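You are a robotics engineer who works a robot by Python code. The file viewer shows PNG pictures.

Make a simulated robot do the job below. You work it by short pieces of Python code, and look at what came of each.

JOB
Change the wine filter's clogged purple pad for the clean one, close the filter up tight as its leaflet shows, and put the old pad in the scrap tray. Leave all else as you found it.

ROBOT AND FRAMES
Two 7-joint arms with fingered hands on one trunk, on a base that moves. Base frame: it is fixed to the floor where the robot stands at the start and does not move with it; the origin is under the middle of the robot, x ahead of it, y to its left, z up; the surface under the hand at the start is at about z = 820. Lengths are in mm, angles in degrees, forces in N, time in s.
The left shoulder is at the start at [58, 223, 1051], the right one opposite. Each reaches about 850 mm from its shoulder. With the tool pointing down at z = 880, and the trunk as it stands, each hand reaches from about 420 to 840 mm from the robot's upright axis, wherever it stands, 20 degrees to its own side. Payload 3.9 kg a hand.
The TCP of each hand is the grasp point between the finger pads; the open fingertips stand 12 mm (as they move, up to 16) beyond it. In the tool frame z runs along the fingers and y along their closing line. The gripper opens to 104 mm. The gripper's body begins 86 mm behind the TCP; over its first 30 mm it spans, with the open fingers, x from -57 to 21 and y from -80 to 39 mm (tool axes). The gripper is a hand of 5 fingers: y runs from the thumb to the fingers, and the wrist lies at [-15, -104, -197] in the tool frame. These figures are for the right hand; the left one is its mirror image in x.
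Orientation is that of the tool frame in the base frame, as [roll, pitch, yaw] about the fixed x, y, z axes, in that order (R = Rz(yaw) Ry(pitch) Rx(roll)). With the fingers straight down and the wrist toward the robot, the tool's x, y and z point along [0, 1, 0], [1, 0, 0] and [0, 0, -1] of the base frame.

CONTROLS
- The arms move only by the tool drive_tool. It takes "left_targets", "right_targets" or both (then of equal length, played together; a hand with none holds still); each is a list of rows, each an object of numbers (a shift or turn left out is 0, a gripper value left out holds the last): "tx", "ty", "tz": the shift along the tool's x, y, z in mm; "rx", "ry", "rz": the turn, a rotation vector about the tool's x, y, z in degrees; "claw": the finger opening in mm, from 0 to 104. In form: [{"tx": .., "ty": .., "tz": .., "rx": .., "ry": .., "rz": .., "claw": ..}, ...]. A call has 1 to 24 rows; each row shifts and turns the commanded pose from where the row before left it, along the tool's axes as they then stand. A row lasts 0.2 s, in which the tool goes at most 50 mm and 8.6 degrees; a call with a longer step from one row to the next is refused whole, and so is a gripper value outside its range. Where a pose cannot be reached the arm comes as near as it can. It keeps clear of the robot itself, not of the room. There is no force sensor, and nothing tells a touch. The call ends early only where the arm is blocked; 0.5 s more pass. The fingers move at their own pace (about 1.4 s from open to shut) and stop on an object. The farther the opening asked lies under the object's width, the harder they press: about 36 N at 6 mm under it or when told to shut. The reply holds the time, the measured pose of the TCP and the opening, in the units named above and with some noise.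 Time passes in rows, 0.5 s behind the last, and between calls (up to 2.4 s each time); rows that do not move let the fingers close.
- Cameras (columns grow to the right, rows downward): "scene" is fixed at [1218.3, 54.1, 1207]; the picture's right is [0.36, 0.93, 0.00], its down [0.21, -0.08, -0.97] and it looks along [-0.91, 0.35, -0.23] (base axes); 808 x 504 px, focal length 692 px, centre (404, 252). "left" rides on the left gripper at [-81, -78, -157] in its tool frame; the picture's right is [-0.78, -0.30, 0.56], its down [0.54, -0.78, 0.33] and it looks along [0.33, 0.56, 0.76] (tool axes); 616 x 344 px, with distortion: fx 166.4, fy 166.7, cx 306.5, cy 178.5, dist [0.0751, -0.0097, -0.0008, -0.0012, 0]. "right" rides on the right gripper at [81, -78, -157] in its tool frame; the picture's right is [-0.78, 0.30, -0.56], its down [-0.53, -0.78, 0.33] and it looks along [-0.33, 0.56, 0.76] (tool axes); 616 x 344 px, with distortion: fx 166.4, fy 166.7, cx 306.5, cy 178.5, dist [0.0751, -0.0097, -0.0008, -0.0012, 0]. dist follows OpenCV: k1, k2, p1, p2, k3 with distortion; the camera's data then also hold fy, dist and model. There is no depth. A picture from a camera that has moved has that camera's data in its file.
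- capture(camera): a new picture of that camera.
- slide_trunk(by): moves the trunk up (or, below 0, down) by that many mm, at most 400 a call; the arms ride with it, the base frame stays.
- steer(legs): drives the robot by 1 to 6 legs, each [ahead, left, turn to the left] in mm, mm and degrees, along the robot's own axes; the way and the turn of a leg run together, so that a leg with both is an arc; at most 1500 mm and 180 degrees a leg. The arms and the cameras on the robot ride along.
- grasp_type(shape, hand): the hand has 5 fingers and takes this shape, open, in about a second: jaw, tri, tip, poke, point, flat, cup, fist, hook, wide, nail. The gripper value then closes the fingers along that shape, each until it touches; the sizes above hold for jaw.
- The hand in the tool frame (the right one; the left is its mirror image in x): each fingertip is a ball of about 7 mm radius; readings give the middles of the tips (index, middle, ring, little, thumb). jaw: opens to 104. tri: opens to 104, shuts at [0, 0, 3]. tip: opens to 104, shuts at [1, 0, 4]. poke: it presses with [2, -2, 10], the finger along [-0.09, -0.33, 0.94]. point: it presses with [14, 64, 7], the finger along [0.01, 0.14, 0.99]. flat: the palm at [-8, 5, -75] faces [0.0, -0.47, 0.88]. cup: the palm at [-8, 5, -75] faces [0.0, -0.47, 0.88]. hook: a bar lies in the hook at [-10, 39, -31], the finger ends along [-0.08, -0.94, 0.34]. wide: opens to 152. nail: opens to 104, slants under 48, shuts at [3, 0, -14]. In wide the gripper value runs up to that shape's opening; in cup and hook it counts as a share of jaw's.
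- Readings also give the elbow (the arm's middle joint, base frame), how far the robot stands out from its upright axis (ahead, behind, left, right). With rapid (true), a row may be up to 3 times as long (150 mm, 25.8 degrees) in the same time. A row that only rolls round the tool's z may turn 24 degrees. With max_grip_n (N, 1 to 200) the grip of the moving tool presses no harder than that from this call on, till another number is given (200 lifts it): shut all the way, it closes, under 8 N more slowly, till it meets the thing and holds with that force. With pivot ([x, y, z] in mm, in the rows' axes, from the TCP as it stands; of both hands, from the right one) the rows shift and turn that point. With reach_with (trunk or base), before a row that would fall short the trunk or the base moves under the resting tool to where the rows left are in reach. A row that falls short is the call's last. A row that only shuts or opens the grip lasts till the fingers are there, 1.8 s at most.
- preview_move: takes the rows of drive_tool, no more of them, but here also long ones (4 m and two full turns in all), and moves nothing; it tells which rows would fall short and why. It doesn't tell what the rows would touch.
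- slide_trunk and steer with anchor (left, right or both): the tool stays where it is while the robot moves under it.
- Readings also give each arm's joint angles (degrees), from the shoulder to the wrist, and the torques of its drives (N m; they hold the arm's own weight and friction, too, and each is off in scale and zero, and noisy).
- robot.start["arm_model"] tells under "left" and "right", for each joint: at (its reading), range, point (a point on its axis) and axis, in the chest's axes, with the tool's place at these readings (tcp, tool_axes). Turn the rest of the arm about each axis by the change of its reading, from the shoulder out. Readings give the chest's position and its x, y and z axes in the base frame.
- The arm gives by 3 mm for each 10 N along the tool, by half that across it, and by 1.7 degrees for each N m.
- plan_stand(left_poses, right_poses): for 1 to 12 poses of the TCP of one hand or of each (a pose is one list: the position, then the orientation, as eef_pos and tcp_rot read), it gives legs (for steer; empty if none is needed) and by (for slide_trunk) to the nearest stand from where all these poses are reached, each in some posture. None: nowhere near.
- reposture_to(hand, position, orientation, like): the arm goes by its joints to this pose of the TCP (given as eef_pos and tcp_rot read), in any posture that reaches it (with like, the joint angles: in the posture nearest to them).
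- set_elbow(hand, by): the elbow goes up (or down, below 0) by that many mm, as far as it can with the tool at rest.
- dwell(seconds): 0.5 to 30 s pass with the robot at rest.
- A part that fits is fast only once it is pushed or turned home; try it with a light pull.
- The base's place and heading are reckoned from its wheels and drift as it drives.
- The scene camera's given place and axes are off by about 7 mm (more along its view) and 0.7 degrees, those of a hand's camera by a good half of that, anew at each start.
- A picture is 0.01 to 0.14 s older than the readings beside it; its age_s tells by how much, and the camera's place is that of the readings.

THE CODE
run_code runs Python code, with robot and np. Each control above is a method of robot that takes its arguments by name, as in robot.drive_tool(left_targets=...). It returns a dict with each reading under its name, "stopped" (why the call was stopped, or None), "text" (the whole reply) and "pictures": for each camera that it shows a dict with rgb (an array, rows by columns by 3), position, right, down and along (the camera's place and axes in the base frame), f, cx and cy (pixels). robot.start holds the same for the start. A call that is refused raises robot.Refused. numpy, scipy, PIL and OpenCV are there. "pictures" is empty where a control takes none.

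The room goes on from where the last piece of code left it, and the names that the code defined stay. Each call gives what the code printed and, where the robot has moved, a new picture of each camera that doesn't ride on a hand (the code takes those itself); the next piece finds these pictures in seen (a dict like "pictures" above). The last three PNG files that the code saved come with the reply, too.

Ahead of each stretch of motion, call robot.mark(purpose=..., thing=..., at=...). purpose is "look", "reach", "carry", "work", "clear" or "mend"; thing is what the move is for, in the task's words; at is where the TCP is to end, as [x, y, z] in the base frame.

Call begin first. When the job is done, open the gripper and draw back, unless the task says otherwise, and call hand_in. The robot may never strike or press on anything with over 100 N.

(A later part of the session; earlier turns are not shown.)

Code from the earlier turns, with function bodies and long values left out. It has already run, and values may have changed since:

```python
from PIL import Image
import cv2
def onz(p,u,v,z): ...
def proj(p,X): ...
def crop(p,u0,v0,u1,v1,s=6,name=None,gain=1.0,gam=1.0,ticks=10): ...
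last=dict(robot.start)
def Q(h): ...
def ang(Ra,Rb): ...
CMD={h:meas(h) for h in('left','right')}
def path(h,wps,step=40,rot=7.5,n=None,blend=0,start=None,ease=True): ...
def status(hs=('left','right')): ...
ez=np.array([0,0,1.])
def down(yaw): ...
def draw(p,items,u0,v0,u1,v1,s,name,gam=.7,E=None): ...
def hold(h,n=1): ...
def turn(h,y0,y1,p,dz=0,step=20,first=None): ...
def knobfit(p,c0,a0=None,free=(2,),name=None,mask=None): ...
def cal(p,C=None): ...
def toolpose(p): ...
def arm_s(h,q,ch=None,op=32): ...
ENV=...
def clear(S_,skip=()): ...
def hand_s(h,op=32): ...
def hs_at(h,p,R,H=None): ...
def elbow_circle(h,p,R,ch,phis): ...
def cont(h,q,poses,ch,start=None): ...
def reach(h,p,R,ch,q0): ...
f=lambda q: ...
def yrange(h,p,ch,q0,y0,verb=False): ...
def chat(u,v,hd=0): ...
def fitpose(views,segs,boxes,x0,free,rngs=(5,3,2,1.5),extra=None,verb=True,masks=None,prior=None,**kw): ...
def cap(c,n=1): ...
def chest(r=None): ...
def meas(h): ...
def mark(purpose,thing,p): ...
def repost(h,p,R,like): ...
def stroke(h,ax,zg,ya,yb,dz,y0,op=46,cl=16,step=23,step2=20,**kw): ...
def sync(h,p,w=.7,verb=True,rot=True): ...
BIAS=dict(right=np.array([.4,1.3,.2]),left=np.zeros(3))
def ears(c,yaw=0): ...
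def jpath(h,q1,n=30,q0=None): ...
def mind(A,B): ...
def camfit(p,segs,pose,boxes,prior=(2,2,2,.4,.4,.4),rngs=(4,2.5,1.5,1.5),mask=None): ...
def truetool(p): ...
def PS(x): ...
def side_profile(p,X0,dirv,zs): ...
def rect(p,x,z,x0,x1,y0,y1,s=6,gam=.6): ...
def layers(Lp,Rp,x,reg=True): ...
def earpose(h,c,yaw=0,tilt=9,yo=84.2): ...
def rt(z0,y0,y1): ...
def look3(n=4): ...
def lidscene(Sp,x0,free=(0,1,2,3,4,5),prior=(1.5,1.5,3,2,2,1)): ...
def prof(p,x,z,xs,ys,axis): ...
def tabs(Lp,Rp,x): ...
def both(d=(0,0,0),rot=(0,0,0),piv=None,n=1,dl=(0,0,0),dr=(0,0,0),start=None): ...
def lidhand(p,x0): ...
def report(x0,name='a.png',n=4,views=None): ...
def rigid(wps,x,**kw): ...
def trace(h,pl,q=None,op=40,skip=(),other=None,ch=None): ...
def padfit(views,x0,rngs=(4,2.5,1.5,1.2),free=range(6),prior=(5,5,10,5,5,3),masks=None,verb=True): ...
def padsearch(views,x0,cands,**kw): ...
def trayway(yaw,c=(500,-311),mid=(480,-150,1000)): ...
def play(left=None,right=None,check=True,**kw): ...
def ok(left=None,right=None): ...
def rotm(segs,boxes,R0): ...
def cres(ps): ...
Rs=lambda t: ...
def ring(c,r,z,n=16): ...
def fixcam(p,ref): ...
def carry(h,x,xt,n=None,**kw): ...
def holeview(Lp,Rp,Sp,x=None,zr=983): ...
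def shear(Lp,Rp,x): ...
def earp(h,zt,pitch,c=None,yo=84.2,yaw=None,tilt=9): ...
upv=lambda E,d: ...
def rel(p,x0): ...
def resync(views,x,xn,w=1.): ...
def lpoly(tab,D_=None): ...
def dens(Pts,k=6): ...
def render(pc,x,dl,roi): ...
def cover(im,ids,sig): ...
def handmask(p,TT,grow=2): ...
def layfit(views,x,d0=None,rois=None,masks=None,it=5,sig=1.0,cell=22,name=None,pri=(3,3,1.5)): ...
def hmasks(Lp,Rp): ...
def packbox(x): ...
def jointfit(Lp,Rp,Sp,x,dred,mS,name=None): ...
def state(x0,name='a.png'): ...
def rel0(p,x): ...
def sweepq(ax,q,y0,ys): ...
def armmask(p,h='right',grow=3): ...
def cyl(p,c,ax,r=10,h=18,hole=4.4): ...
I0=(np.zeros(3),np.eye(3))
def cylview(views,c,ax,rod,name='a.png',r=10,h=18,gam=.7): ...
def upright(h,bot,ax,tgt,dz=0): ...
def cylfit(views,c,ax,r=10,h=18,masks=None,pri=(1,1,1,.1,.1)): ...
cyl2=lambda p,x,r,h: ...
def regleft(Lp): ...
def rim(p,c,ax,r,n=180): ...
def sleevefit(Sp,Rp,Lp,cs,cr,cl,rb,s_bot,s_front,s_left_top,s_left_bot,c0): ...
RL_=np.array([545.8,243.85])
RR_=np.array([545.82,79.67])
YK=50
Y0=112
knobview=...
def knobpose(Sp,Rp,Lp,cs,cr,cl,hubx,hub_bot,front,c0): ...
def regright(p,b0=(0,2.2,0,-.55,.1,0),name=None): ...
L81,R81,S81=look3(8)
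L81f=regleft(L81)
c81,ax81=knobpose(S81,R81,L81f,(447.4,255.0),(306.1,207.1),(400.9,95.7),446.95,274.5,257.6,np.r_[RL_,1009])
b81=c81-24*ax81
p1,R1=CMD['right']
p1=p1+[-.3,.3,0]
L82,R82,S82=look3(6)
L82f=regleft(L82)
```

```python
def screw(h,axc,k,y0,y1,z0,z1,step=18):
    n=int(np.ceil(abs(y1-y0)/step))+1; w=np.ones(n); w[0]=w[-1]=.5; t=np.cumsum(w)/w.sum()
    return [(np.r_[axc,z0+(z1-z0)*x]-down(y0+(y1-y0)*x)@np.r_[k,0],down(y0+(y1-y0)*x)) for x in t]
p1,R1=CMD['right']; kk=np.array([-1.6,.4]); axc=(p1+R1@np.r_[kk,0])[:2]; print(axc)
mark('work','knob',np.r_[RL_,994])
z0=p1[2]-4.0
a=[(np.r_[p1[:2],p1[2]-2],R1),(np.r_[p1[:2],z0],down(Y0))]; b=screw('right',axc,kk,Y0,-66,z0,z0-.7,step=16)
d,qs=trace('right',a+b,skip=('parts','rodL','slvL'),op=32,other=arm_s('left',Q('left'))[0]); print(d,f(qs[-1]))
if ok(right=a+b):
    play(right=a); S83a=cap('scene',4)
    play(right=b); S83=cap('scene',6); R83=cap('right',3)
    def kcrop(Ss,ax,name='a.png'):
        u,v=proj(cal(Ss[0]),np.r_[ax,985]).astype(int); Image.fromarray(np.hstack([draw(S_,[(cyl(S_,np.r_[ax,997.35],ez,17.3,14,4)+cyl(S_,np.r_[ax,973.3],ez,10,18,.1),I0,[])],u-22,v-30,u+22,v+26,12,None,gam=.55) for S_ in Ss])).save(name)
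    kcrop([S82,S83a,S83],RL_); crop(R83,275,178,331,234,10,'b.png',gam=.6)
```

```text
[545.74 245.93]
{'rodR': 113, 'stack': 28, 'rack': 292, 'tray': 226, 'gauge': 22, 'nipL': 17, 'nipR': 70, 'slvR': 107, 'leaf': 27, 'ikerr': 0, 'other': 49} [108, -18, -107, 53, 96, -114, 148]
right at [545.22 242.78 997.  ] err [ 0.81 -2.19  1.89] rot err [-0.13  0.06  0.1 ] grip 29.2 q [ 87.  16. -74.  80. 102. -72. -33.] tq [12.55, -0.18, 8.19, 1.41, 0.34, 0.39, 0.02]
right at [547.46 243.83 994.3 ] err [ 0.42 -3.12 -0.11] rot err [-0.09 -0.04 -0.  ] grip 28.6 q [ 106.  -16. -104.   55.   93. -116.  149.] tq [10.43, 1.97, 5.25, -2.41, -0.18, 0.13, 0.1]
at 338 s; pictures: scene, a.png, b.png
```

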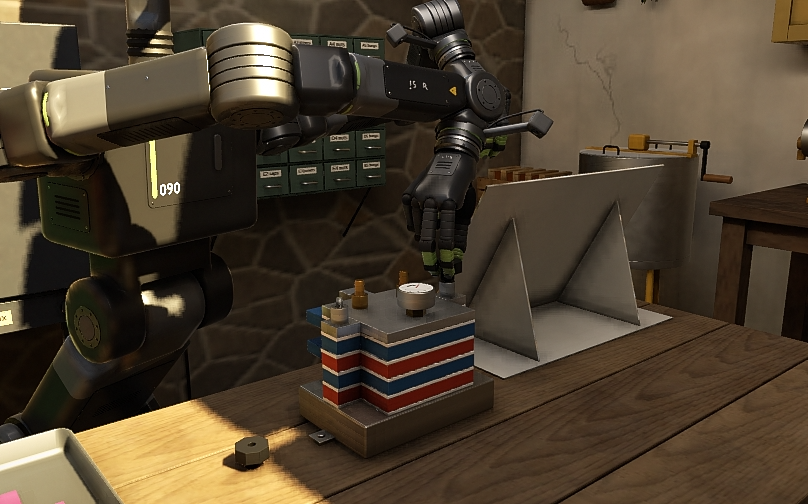

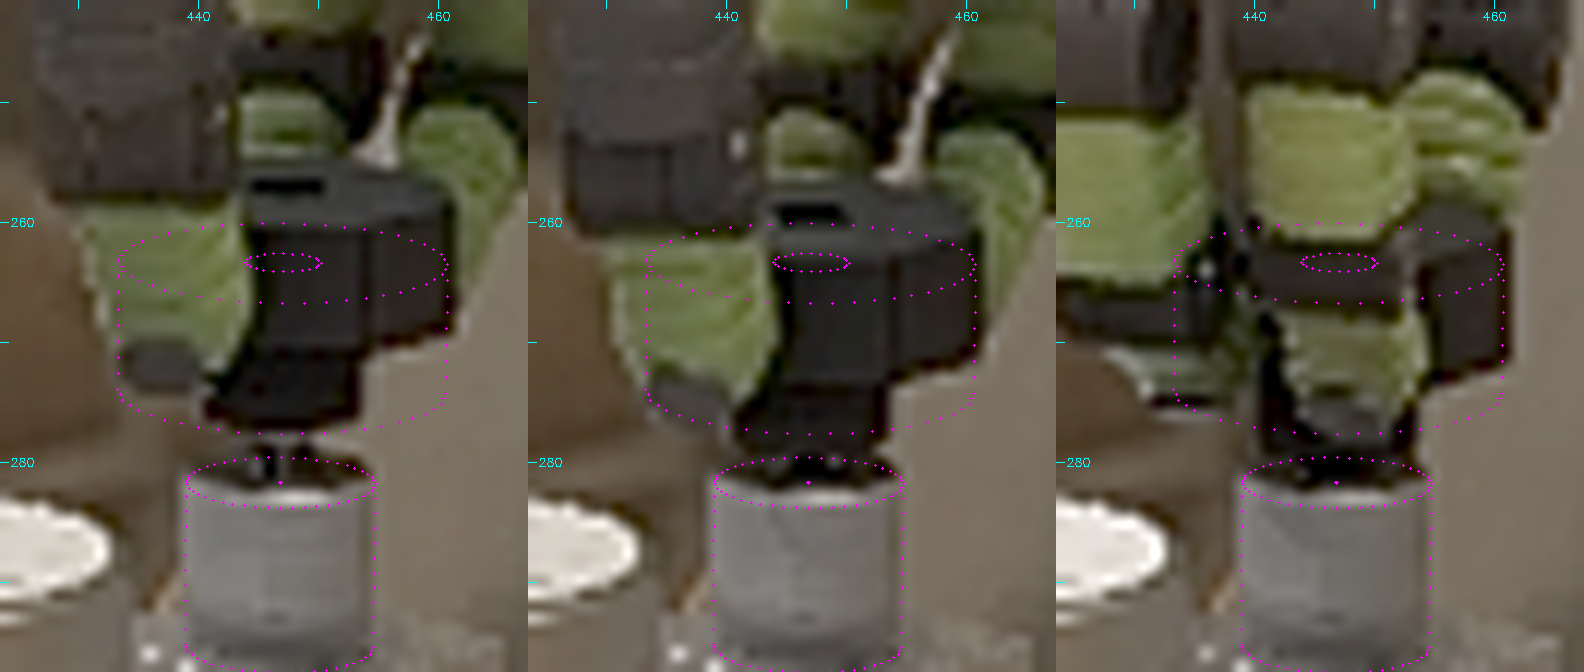

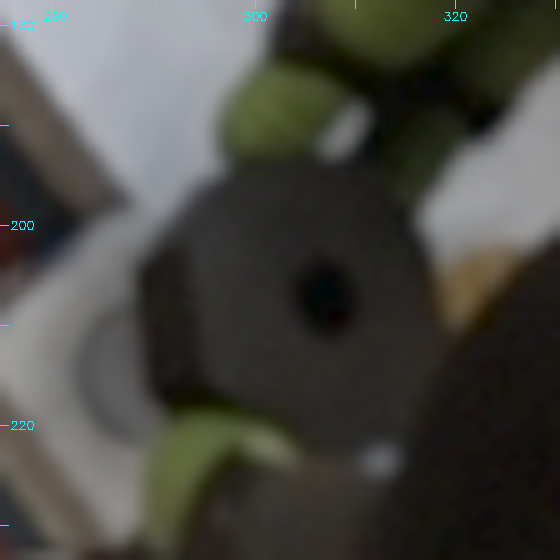

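```python
def kmeasure(ax,zest,S_=None):
    S_=S_ or cap('scene',4); m=np.zeros((504,808),np.uint8)
    for s_ in hs_at('right',*meas('right'),hand_s('right',last['right_grip_width'])):
        pc=cal(S_); d=(s_[:3]-pc['position'])@pc['along']; dk_=(np.r_[ax,zest]-pc['position'])@pc['along']
        if d<dk_+5: uv=proj(pc,s_[:3]); cv2.circle(m,(int(round(uv[0])),int(round(uv[1]))),int((s_[3]+1)*692/d),1,-1)
    x,a,sc=knobfit(S_,np.r_[ax,zest-.7],free=(2,),mask=m); return round(x[2],2),a,sc,S_
def back(ax,zg,y0,ya,op=47):
    p0=CMD['right'][0]; g=np.r_[ax,zg]; bk=turn('right',y0,ya,p0,step=23); bk=[(p0+(g-p0)*min(1,(i+1)/3),R) for i,(p,R) in enumerate(bk)]
    play(right=hold('right')+bk,rc=[op],quiet=True)
    Rx=cap('right',1); e=(toolpose(Rx)[0]+meas('right')[0]+BIAS['right'])/2-CMD['right'][0]
    if np.linalg.norm(e)>1.2: CMD['right']=(CMD['right'][0]+.7*e,CMD['right'][1])
    return e
def fwd(ax,zg,ya,yb,cl=16,step=20,**kw):
    g=np.r_[ax,zg]; fw=turn('right',ya,yb,g,dz=-1.25*abs(ya-yb)/360,step=step); pre=[(g,down(ya))]*(2 if np.linalg.norm(CMD['right'][0]-g)>.3 else 1)
    r=play(right=pre+fw,rc=[None]*(len(pre)-1)+[cl],quiet=True,**kw)
    return ang(CMD['right'][1],meas('right')[1]).round(1),last['right_joint torques'][6],last['right_grip_width']
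zk=1002.0; y=-66; KL=[]
CMD['right']=((toolpose(R83)[0]+meas('right')[0]+BIAS['right'])/2,CMD['right'][1])
for i in range(5):
    e=back(RL_,zk-4.2,y,120); z,a_,sc,S_=kmeasure(RL_,zk); KL.append((z,a_,S_)); print(i,'knob',z,a_,sc,'exp',round(zk,2),'e',e.round(1))
    if i>=2 and z>KL[0][0]-.5: y=120; break
    print('   ',fwd(RL_,zk-4.2,120,-66,max_grip_n=20)); y=-66; zk-=1.25*186/360
kcrop([k_[2] for k_ in KL][::2],RL_)
```

```text
0 knob 1001.51 36.5 19 exp 1002.0 e [-0.9  0.8 -0.1]
    (array([-0.3, -0.1, -0. ]), -0.02, 25.7)
1 knob 1001.2 34.8 22 exp 1001.35 e [-0.1 -0.7 -0.7]
    (array([-0.3, -0. ,  0.1]), -0.01, 27.3)
2 knob 1000.25 41.6 16 exp 1000.71 e [ 1.  -0.8 -1. ]
    (array([-0.1, -0.4,  0.2]), 0.14, 24.3)
3 knob 999.56 13.6 20 exp 1000.06 e [-0.5  1.2 -1. ]
    (array([ 0. , -0.1,  0.1]), 0.05, 27.6)
4 knob 999.3 16.6 22 exp 999.42 e [-1.  -0.5 -0.1]
    (array([-0.2, -0.1, -0.1]), -0.03, 26.6)
at 376 s; pictures: scene, a.png
```

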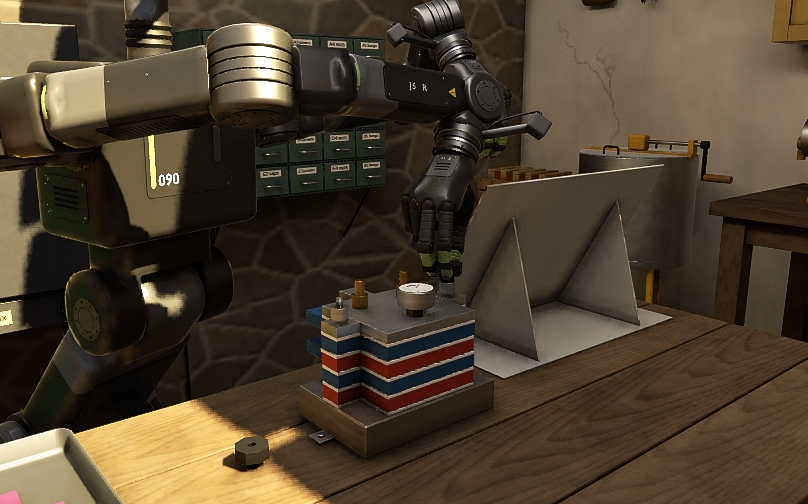

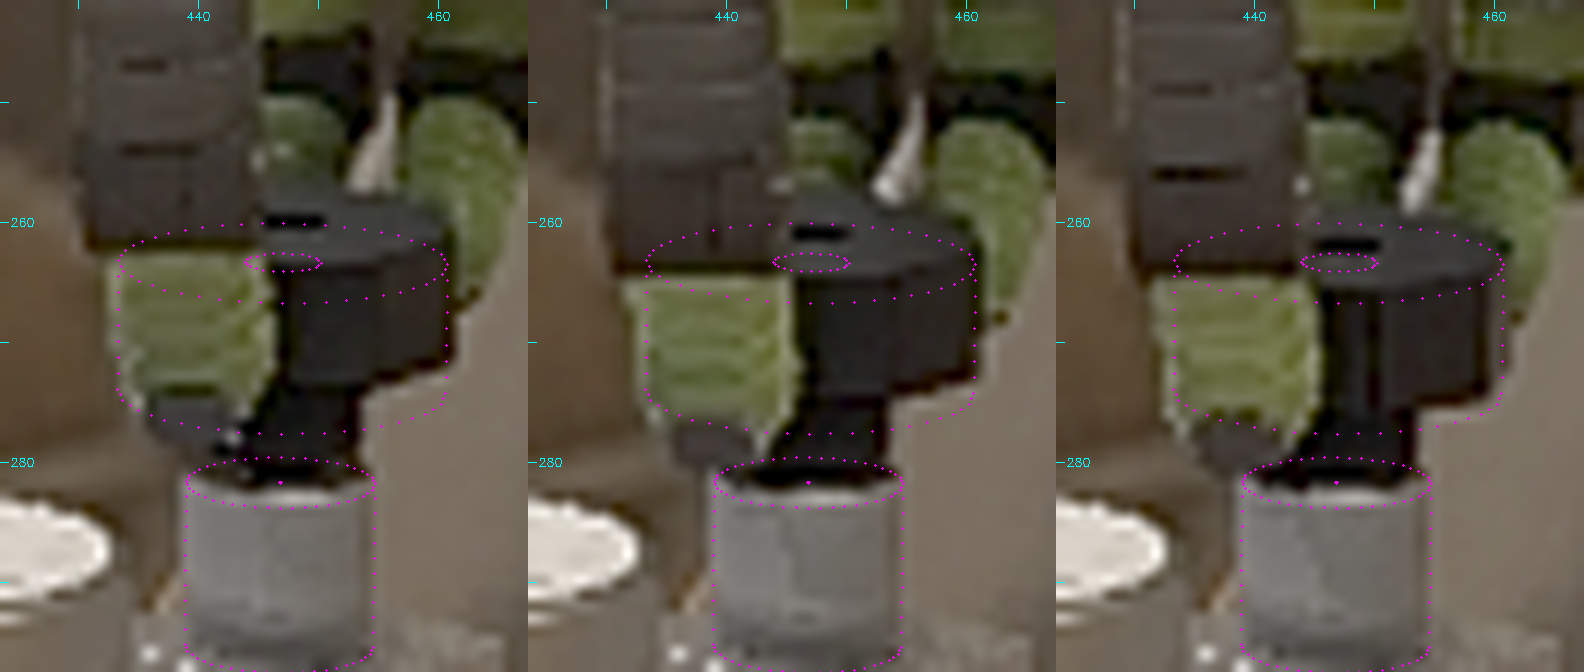

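```python
status()
e=back(RL_,zk-4.2,y,120); z,a_,sc,S_=kmeasure(RL_,zk); KL.append((z,a_,S_)); print('knob',z,a_,sc,'exp',round(zk,2),'e',e.round(1))
print('   ',fwd(RL_,zk-4.2,120,-66,max_grip_n=20)); y=-66; zk-=1.25*186/360
e=back(RL_,zk-4.2,y,120); z,a_,sc,S_=kmeasure(RL_,zk); KL.append((z,a_,S_)); print('knob',z,a_,sc,'exp',round(zk,2),'e',e.round(1))
print('   ',fwd(RL_,zk-4.2,120,60,max_grip_n=200),last['right_fingertips']); y=60
R84=cap('right',4); S84=cap('scene',4)
kcrop([KL[-2][2],KL[-1][2],S84],RL_); crop(R84,275,178,331,234,10,'b.png',gam=.6);
```

```text
left at [ 400.03  433.41 1119.  ] err [ 0.03  3.41 -1.  ] rot err [-0.3 -0.1 -0.1] grip 42.9 q [107.  76. -76. 123.  90. -80.  32.] tq [9.97, -3.13, 7.62, -2.39, -0.12, 0.37, 0.0]
right at [545.5  242.68 994.1 ] err [-0.3  -1.17 -0.47] rot err [-0.18 -0.08 -0.1 ] grip 26.6 q [ 103.  -16. -103.   56.   90. -116.  150.] tq [12.72, 1.65, 5.66, -1.68, 0.09, -0.93, -0.03]
knob 998.44 13.2 22 exp 998.77 e [-1.1  0.  -1.5]
    (array([ 0.1, -0.4,  0.3]), 0.17, 27.8)
knob 998.04 13.2 22 exp 998.12 e [ 0.1 -0.  -0.4]
    (array([ 0. , -0.1,  0.5]), 0.11, 23.0) [[10.4, 19.9, 4.9], [-9.0, 20.3, 3.3], [-24.4, -4.4, -65.4], [-38.0, -6.1, -69.9], [-2.5, -21.9, 2.7]]
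at 389 s; pictures: scene, a.png, b.png
```

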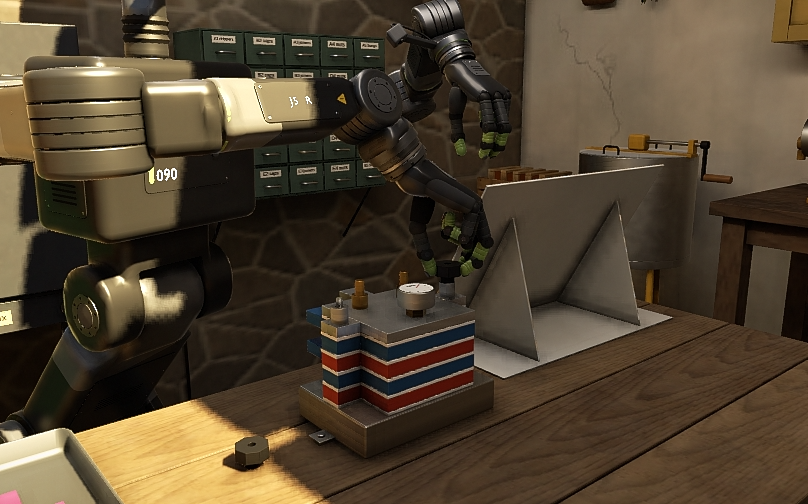

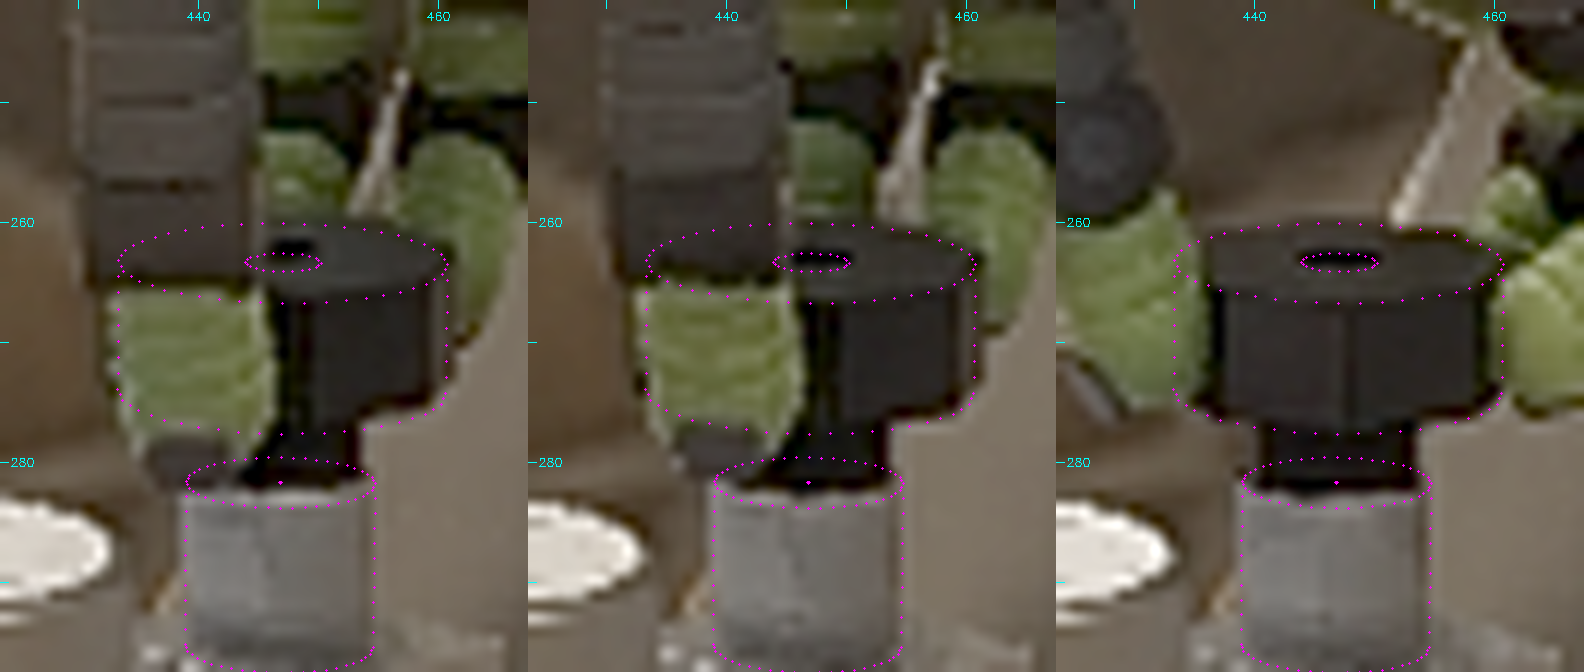

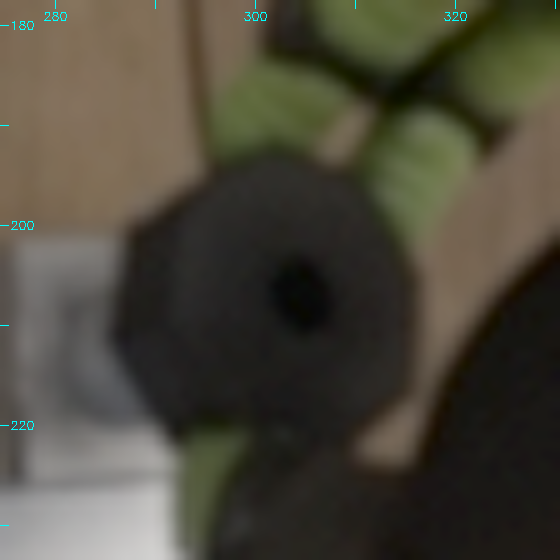

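```python
def kangle(ax,zest):
    Rp=cap('right',3); pt,Rt=toolpose(Rp); S_=cap('scene',4)
    xr_,ar,scr=knobfit(Rp,np.r_[ax,zest-.7],free=(0,1)); z,a_,sc,_=kmeasure(ax,zest,S_); return dict(z=z,aS=a_,scS=sc,aR=ar,scR=scr),Rp,S_
def more(ax,y0,y1,step=10):
    p=CMD['right'][0]; play(right=turn('right',y0,y1,p,dz=-1.25*abs(y1-y0)/360*.7,step=step),quiet=True)
    return ang(CMD['right'][1],meas('right')[1]).round(1),last['right_joint torques'][6],last['right_grip_width'],np.array(last['right_fingertips'])[[0,1,4],:2].tolist()
m,_,_=kangle(RL_,997.8); print(m); aprev=m['aR']; SS_=[]
for y1 in(30,0,-30,-60):
    o=more(RL_,y,y1); m,Rp,S_=kangle(RL_,997.7); d=((aprev-m['aR']+5)%45)-5; print(y1,o,m,'followed',round(d,1)); aprev=m['aR']; y=y1; SS_.append((Rp,S_))
    if o[0][2]>1.3 or d<15: break
kcrop([s_[1] for s_ in SS_][-3:],RL_); Image.fromarray(np.hstack([crop(s_[0],278,180,330,232,7,None,gam=.55) for s_ in SS_])).save('b.png')
```

```text
{'z': np.float64(997.86), 'aS': np.float64(4.5), 'scS': 25, 'aR': np.float64(8.4), 'scR': 18}
30 (array([ 0.3, -0.1,  0.4]), 0.14, 22.4, [[9.0, 19.7], [-11.9, 17.9], [-1.7, -20.9]]) {'z': np.float64(997.8), 'aS': np.float64(27.5), 'scS': 27, 'aR': np.float64(21.7), 'scR': 21} followed 31.7
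0 (array([ 0.1, -0.1,  0.7]), 0.19, 22.2, [[6.6, 21.3], [-10.9, 17.8], [-1.2, -20.8]]) {'z': np.float64(997.52), 'aS': np.float64(29.7), 'scS': 20, 'aR': np.float64(33.8), 'scR': 16} followed 32.9
-30 (array([-0.3,  0.1,  0.7]), 0.17, 21.8, [[10.7, 20.8], [-9.7, 18.9], [-3.7, -21.1]]) {'z': np.float64(997.19), 'aS': np.float64(3.5), 'scS': 13, 'aR': np.float64(10.5), 'scR': 22} followed 23.3
-60 (array([-0.3,  0.2,  0.5]), 0.24, 22.1, [[7.5, 20.4], [-9.7, 18.9], [1.0, -20.9]]) {'z': np.float64(997.31), 'aS': np.float64(10.9), 'scS': 15, 'aR': np.float64(19.6), 'scR': 29} followed 35.9
at 394 s; pictures: scene, a.png, b.png
```

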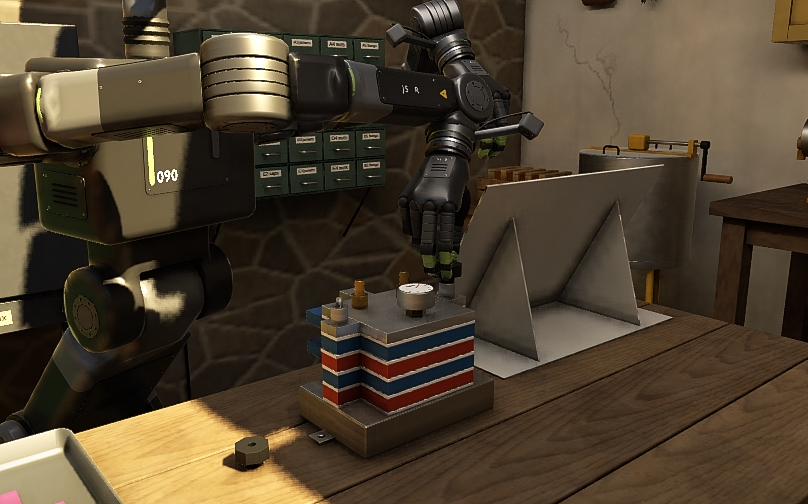

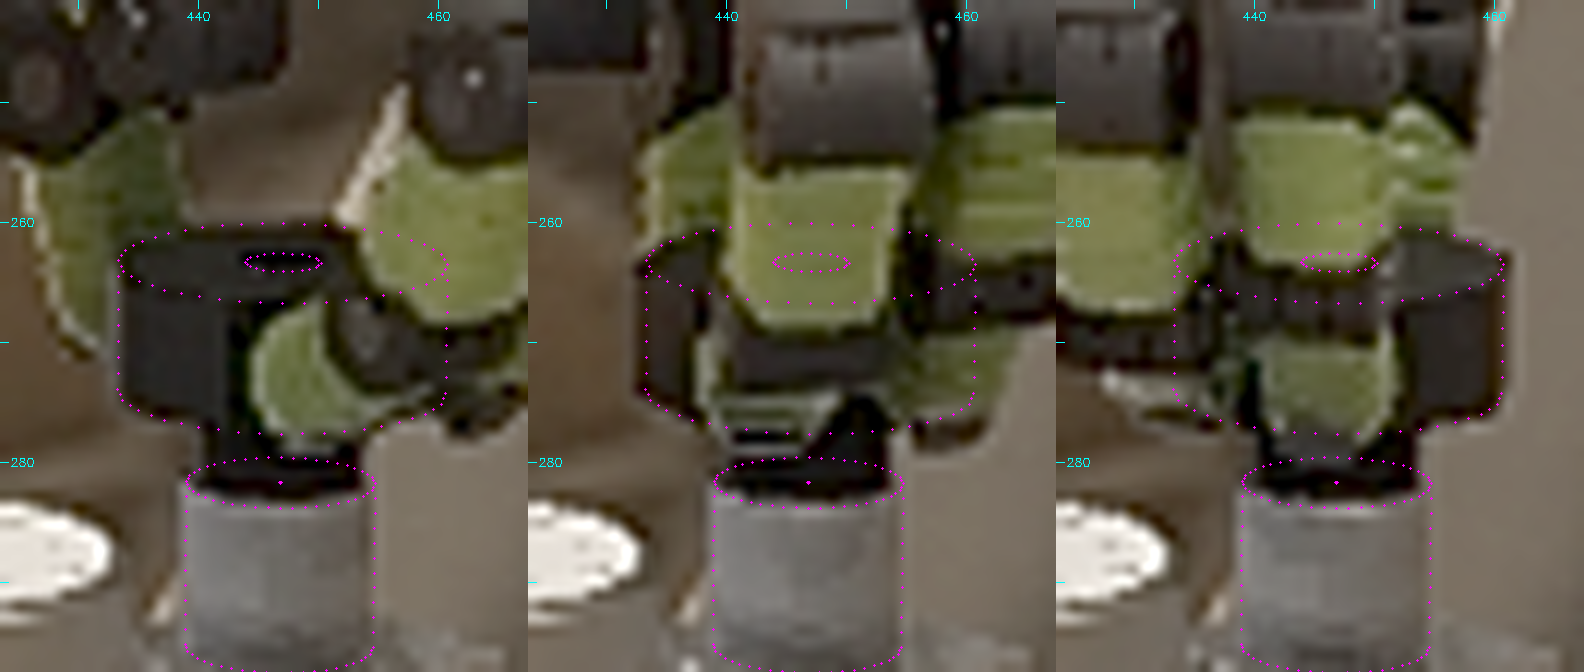

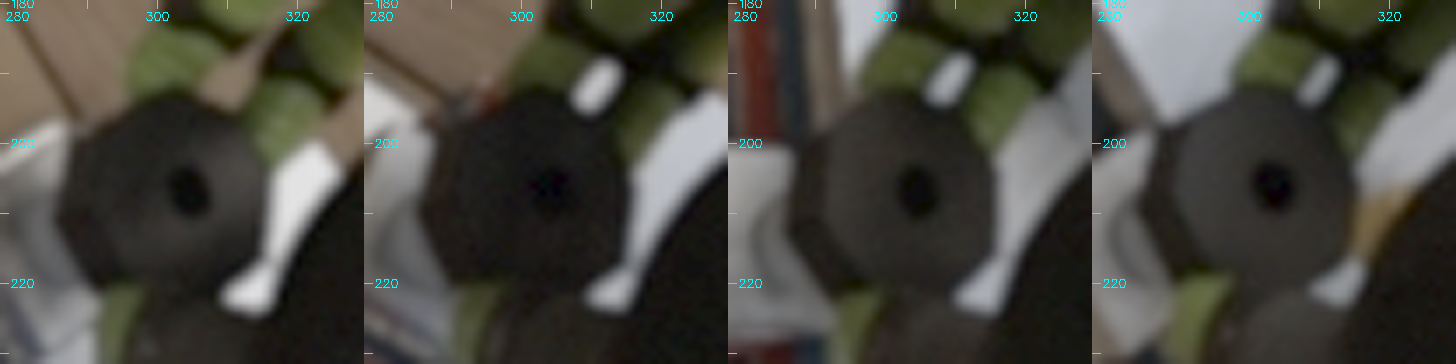

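```python
p1,R1=CMD['right']; kT=np.array([545.3,-35,840.]); ENV['knobL']=([527,225,973],[565,263,998])
print(knobfit(S84,[545,-35.4,844.2],free=(0,1)))
w=path('right',[(p1+[0,0,45],down(-55)),((545,150,1050),down(-12)),((545,-20,1030),down(30)),(kT+[0,0,100],down(42)),(kT+[0,0,42],down(42))],blend=20,step=40,rot=8)
d,qs=trace('right',w+[(kT,down(42))],skip=('parts','rodL','slvL','knobL'),op=48,other=arm_s('left',Q('left'))[0]); print(d,f(qs[-1]),qs[:,3].max(),len(w))
if d['ikerr']==0 and ok(right=w):
    mark('clear','knob',p1+[0,0,45]); play(right=hold('right')+w[:2],rc=[48],quiet=True)
    mark('reach','knob',kT); play(right=w[2:],rc=[50])
    R85=cap('right',4); S85=cap('scene',6)
    crop(R85,260,180,330,245,10,'a.png',gam=.6); crop(S85,380,250,500,380,8,'b.png',gam=.6); print(toolpose(R85)[0])
```

```text
(array([547.87, -36.78, 845.7 ]), np.float64(39.7), 49)
{'rodR': 51, 'stack': 45, 'rack': 147, 'tray': 102, 'gauge': 28, 'nipL': 33, 'nipR': 49, 'slvR': 47, 'leaf': 38, 'ikerr': 0, 'other': 57} [88, 64, -116, 127, 35, -45, 63] 134.33037007320507 17
right at [549.07 -38.88 883.7 ] err [ 3.77 -3.88  1.7 ] rot err [-0.14  0.01  0.1 ] grip 49.9 q [  93.   68. -110.  130.   46.  -49.   55.] tq [7.6, -0.51, 8.17, 1.1, -0.46, 0.25, 0.08]
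[548.62 -36.2  883.13]
at 400 s; pictures: scene, a.png, b.png
```

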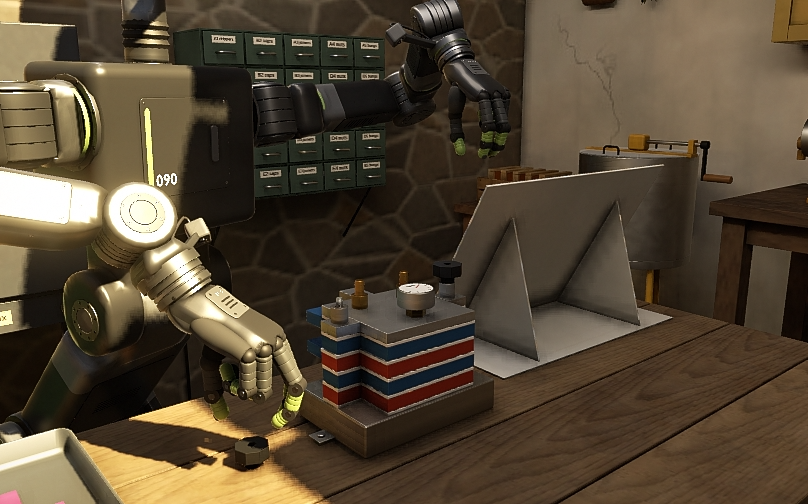

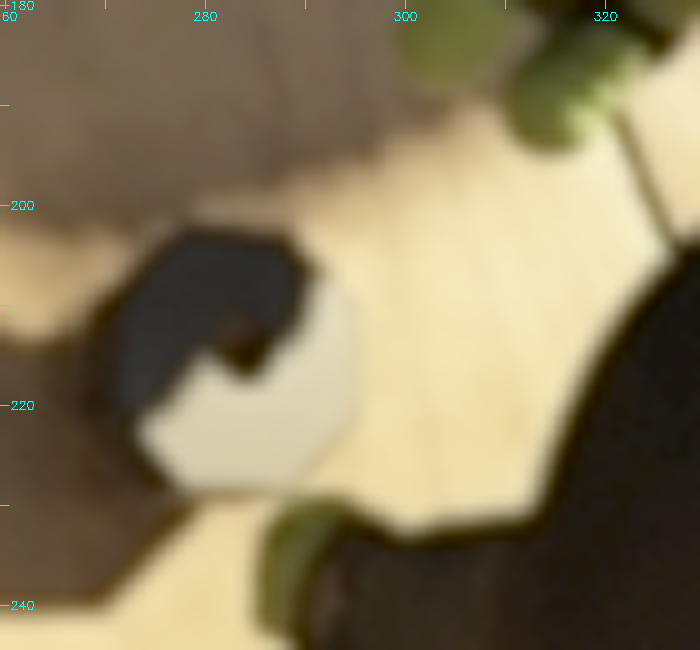

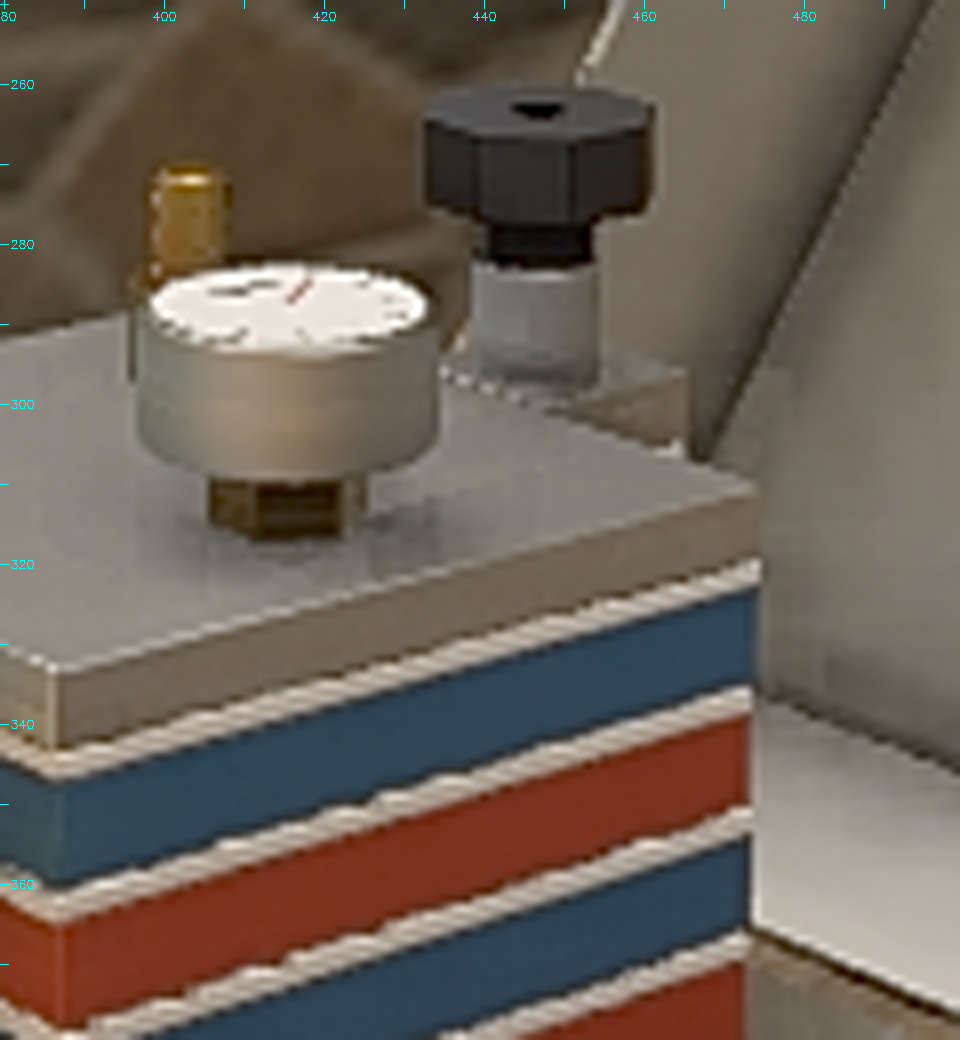

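```python
print(kmeasure(RL_,997.4,S85)[:3])
c=onz(cal(R85),283.4,214.7,844.2); pt=toolpose(R85)[0]; print(c,pt,meas('right')[0])
CMD['right']=((pt+meas('right')[0]+BIAS['right'])/2,CMD['right'][1])
YK=60
g=CMD['right'][0]+(c-pt)*[1,1,0]; g[2]=840.0; g=g+down(YK)@[-.6,0,0]; print(g)
dn=path('right',[(g+[0,0,20],down(YK-5)),(g,down(YK))],step=16,rot=8,blend=5)
print(trace('right',dn,skip=('parts',),op=50)[0])
mark('reach','knob',g); play(right=dn+[dn[-1]],rc=[None]*len(dn)+[18],max_grip_n=14)
R86=cap('right',3); print(last['right_fingertips']); pt,Rt=toolpose(R86); crop(R86,275,178,331,234,10,'b.png',gam=.6)
off=CMD['right'][0]-(pt+meas('right')[0]+BIAS['right'])/2; print('off',off)
b=path('right',[(g+[0,-3,55],down(YK)),((545,-25,1020),down(88)),((545,72,1036),down(Y0)),(np.r_[RR_+[-1.3,-.8]+off[:2],1009],down(Y0))],blend=22,step=38)
d,qs=trace('right',b+[(np.r_[RR_,994],down(Y0))],skip=('parts','rodR','slvR'),op=32); print(d,f(qs[-1]),qs[:,3].max())
print([round(min(v for k,v in clear(np.array([[*(p-[0,0,3]),19],[*(p-[0,0,12]),12]])).items() if k not in('parts',))) for p,R in b])
mark('carry','knob',np.r_[RR_,998])
if last['right_grip_width']>24 and d['ikerr']==0 and ok(right=b):
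    play(right=b)
    L87,R87,S87=look3(8); regright(R87,name='c.png'); L87f=regleft(L87)
    knobview((S87,R87,L87f),np.r_[RR_,1013.5],ez,np.r_[RR_,984.8],39.7+Y0-YK,w=26); print(last['right_fingertips'])
```

```text
(np.float64(997.35), np.float64(16.0), 36)
[542.72 -35.67 844.2 ] [548.62 -36.2  883.13] [549.07 -38.88 883.7 ]
[543.67 -36.65 840.  ]
{'rodR': 50, 'rodL': 213, 'stack': 37, 'rack': 146, 'tray': 90, 'gauge': 131, 'nipL': 181, 'nipR': 121, 'slvR': 67, 'slvL': 218, 'knobL': 216, 'leaf': 316, 'ikerr': 0}
right at [542.11 -35.42 840.3 ] err [-1.56  1.24  0.3 ] rot err [-0.19 -0.12  0.1 ] grip 30.1 q [  92.   68. -115.  124.   56.  -35.   30.] tq [7.64, 0.65, 8.22, 1.31, -0.23, 0.49, 0.05]
[[9.3, 20.9, 5.1], [-9.5, 21.8, 4.5], [-25.0, -6.5, -61.0], [-36.1, -6.8, -66.6], [-0.1, -22.4, 2.5]]
off [ 1.09 -2.24 -0.08]
{'rodL': 110, 'stack': 27, 'rack': 150, 'tray': 101, 'gauge': 24, 'nipL': 64, 'nipR': 9, 'slvL': 104, 'knobL': 92, 'leaf': 201, 'ikerr': 0} [105, 44, -101, 101, 124, -58, -46] 127.17421852404746
[82, 83, 80, 76, 78, 72, 50, 32, 18, 0]
right at [ 544.91   77.83 1007.  ] err [-0.7  1.2 -2. ] rot err [-0.09 -0.04 -0.  ] grip 29.8 q [104.  45. -96. 102. 123. -62. -44.] tq [11.57, -0.31, 9.44, -1.17, 0.45, 0.5, 0.01]
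right reg [ 0.21  7.53  3.22 -1.29  0.04 -0.15] 127 tool [ 546.37   79.14 1005.16]
left reg [-0.15 -2.12 -0.38  0.17  0.2  -0.24] 305
[[9.3, 20.9, 5.1], [-9.5, 21.8, 4.5], [-25.7, -5.3, -65.0], [-36.9, -5.9, -70.1], [1.5, -23.3, 2.7]]
at 406 s; pictures: scene, b.png, c.png, a.png
```

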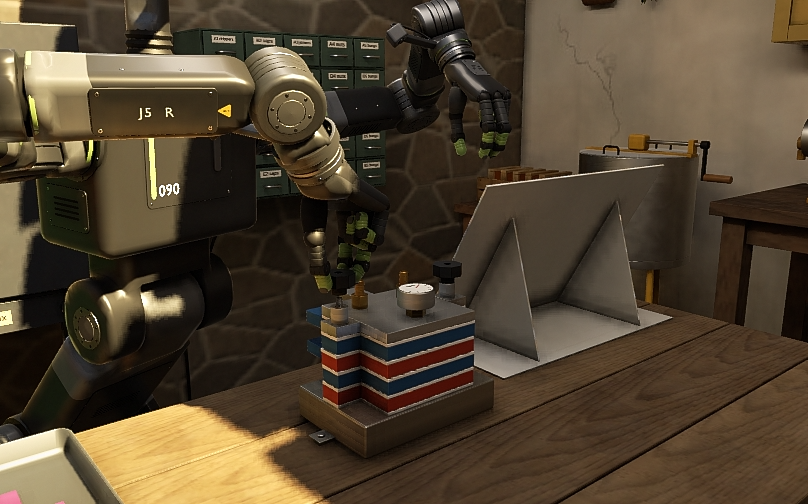

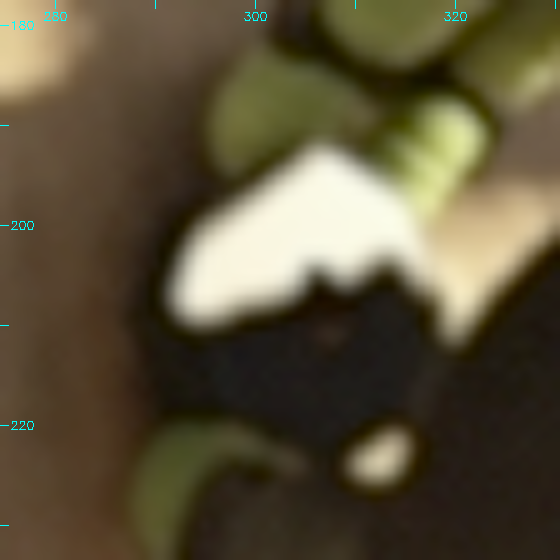

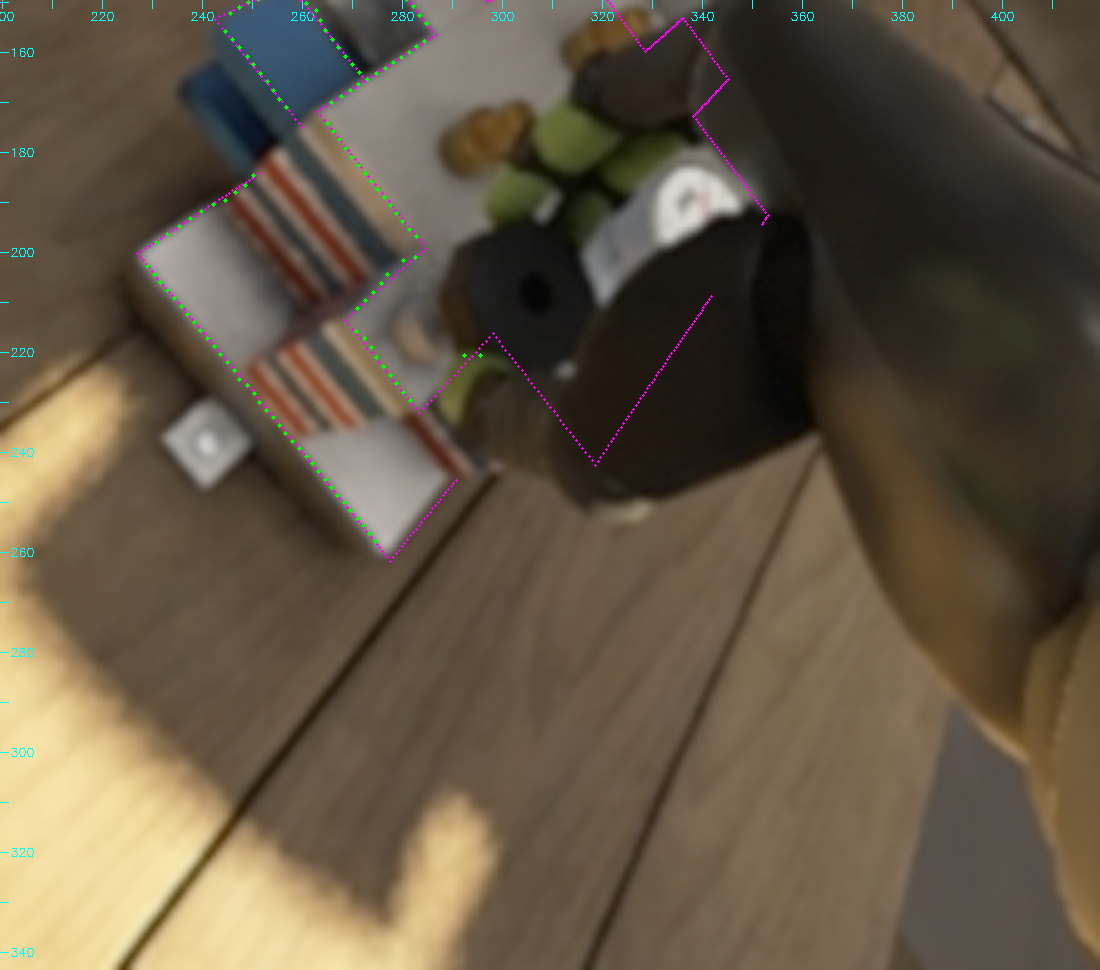

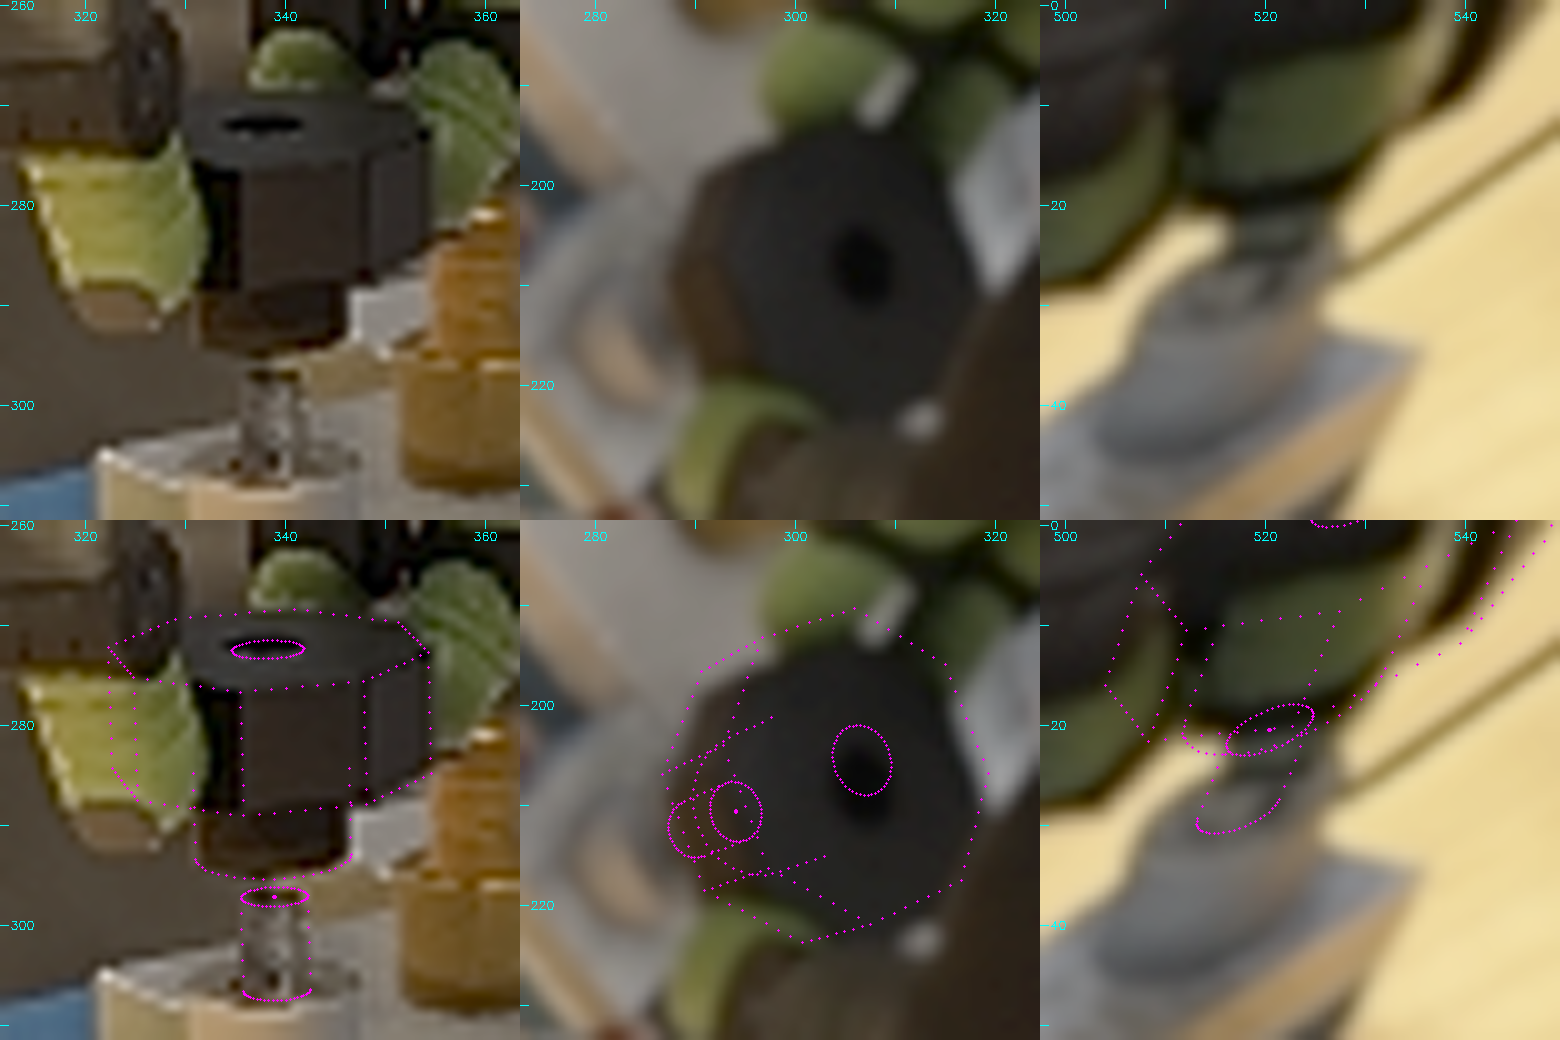

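```python
c87,ax87=knobpose(S87,R87,None,(337.9,271.9),(306.7,208.2),None,338.8,295.0,276.3,np.r_[RR_,1014])
p1,R1=upright('right',c87-24*ax87,(ax87+ez)/2,np.r_[RR_,986.6])
play(right=path('right',[(p1,R1)],n=2))
L88,R88,S88=look3(8); regright(R88,b0=(0,3.5,1,-.7,.1,0),name='c.png'); L88f=regleft(L88)
knobview((S88,R88,L88f),np.r_[RR_,1010.6],ez,np.r_[RR_,984.8],39.7+Y0-YK,w=26)
```

```text
top [ 547.9    77.4  1014.77] ax [-0.01 -0.03  1.  ] bottom [548.22  78.03 990.78] res [-1.   0.6  1.6 -0.6  0.   0.3 -0. ]
right at [ 541.39   80.26 1004.3 ] err [-1.94  1.75 -0.56] rot err [ 0.06 -0.02  0.1 ] grip 29.8 q [104.  45. -97. 102. 123. -62. -44.] tq [11.19, -1.5, 9.28, -1.02, 0.48, 0.39, 0.01]
right reg [ 0.31  9.14  2.03 -1.47  0.06 -0.05] 125 tool [ 544.35   80.2  1000.93]
left reg [ 0.08 -2.04 -0.35  0.17  0.22 -0.22] 306
at 407 s; pictures: scene, c.png, a.png
```

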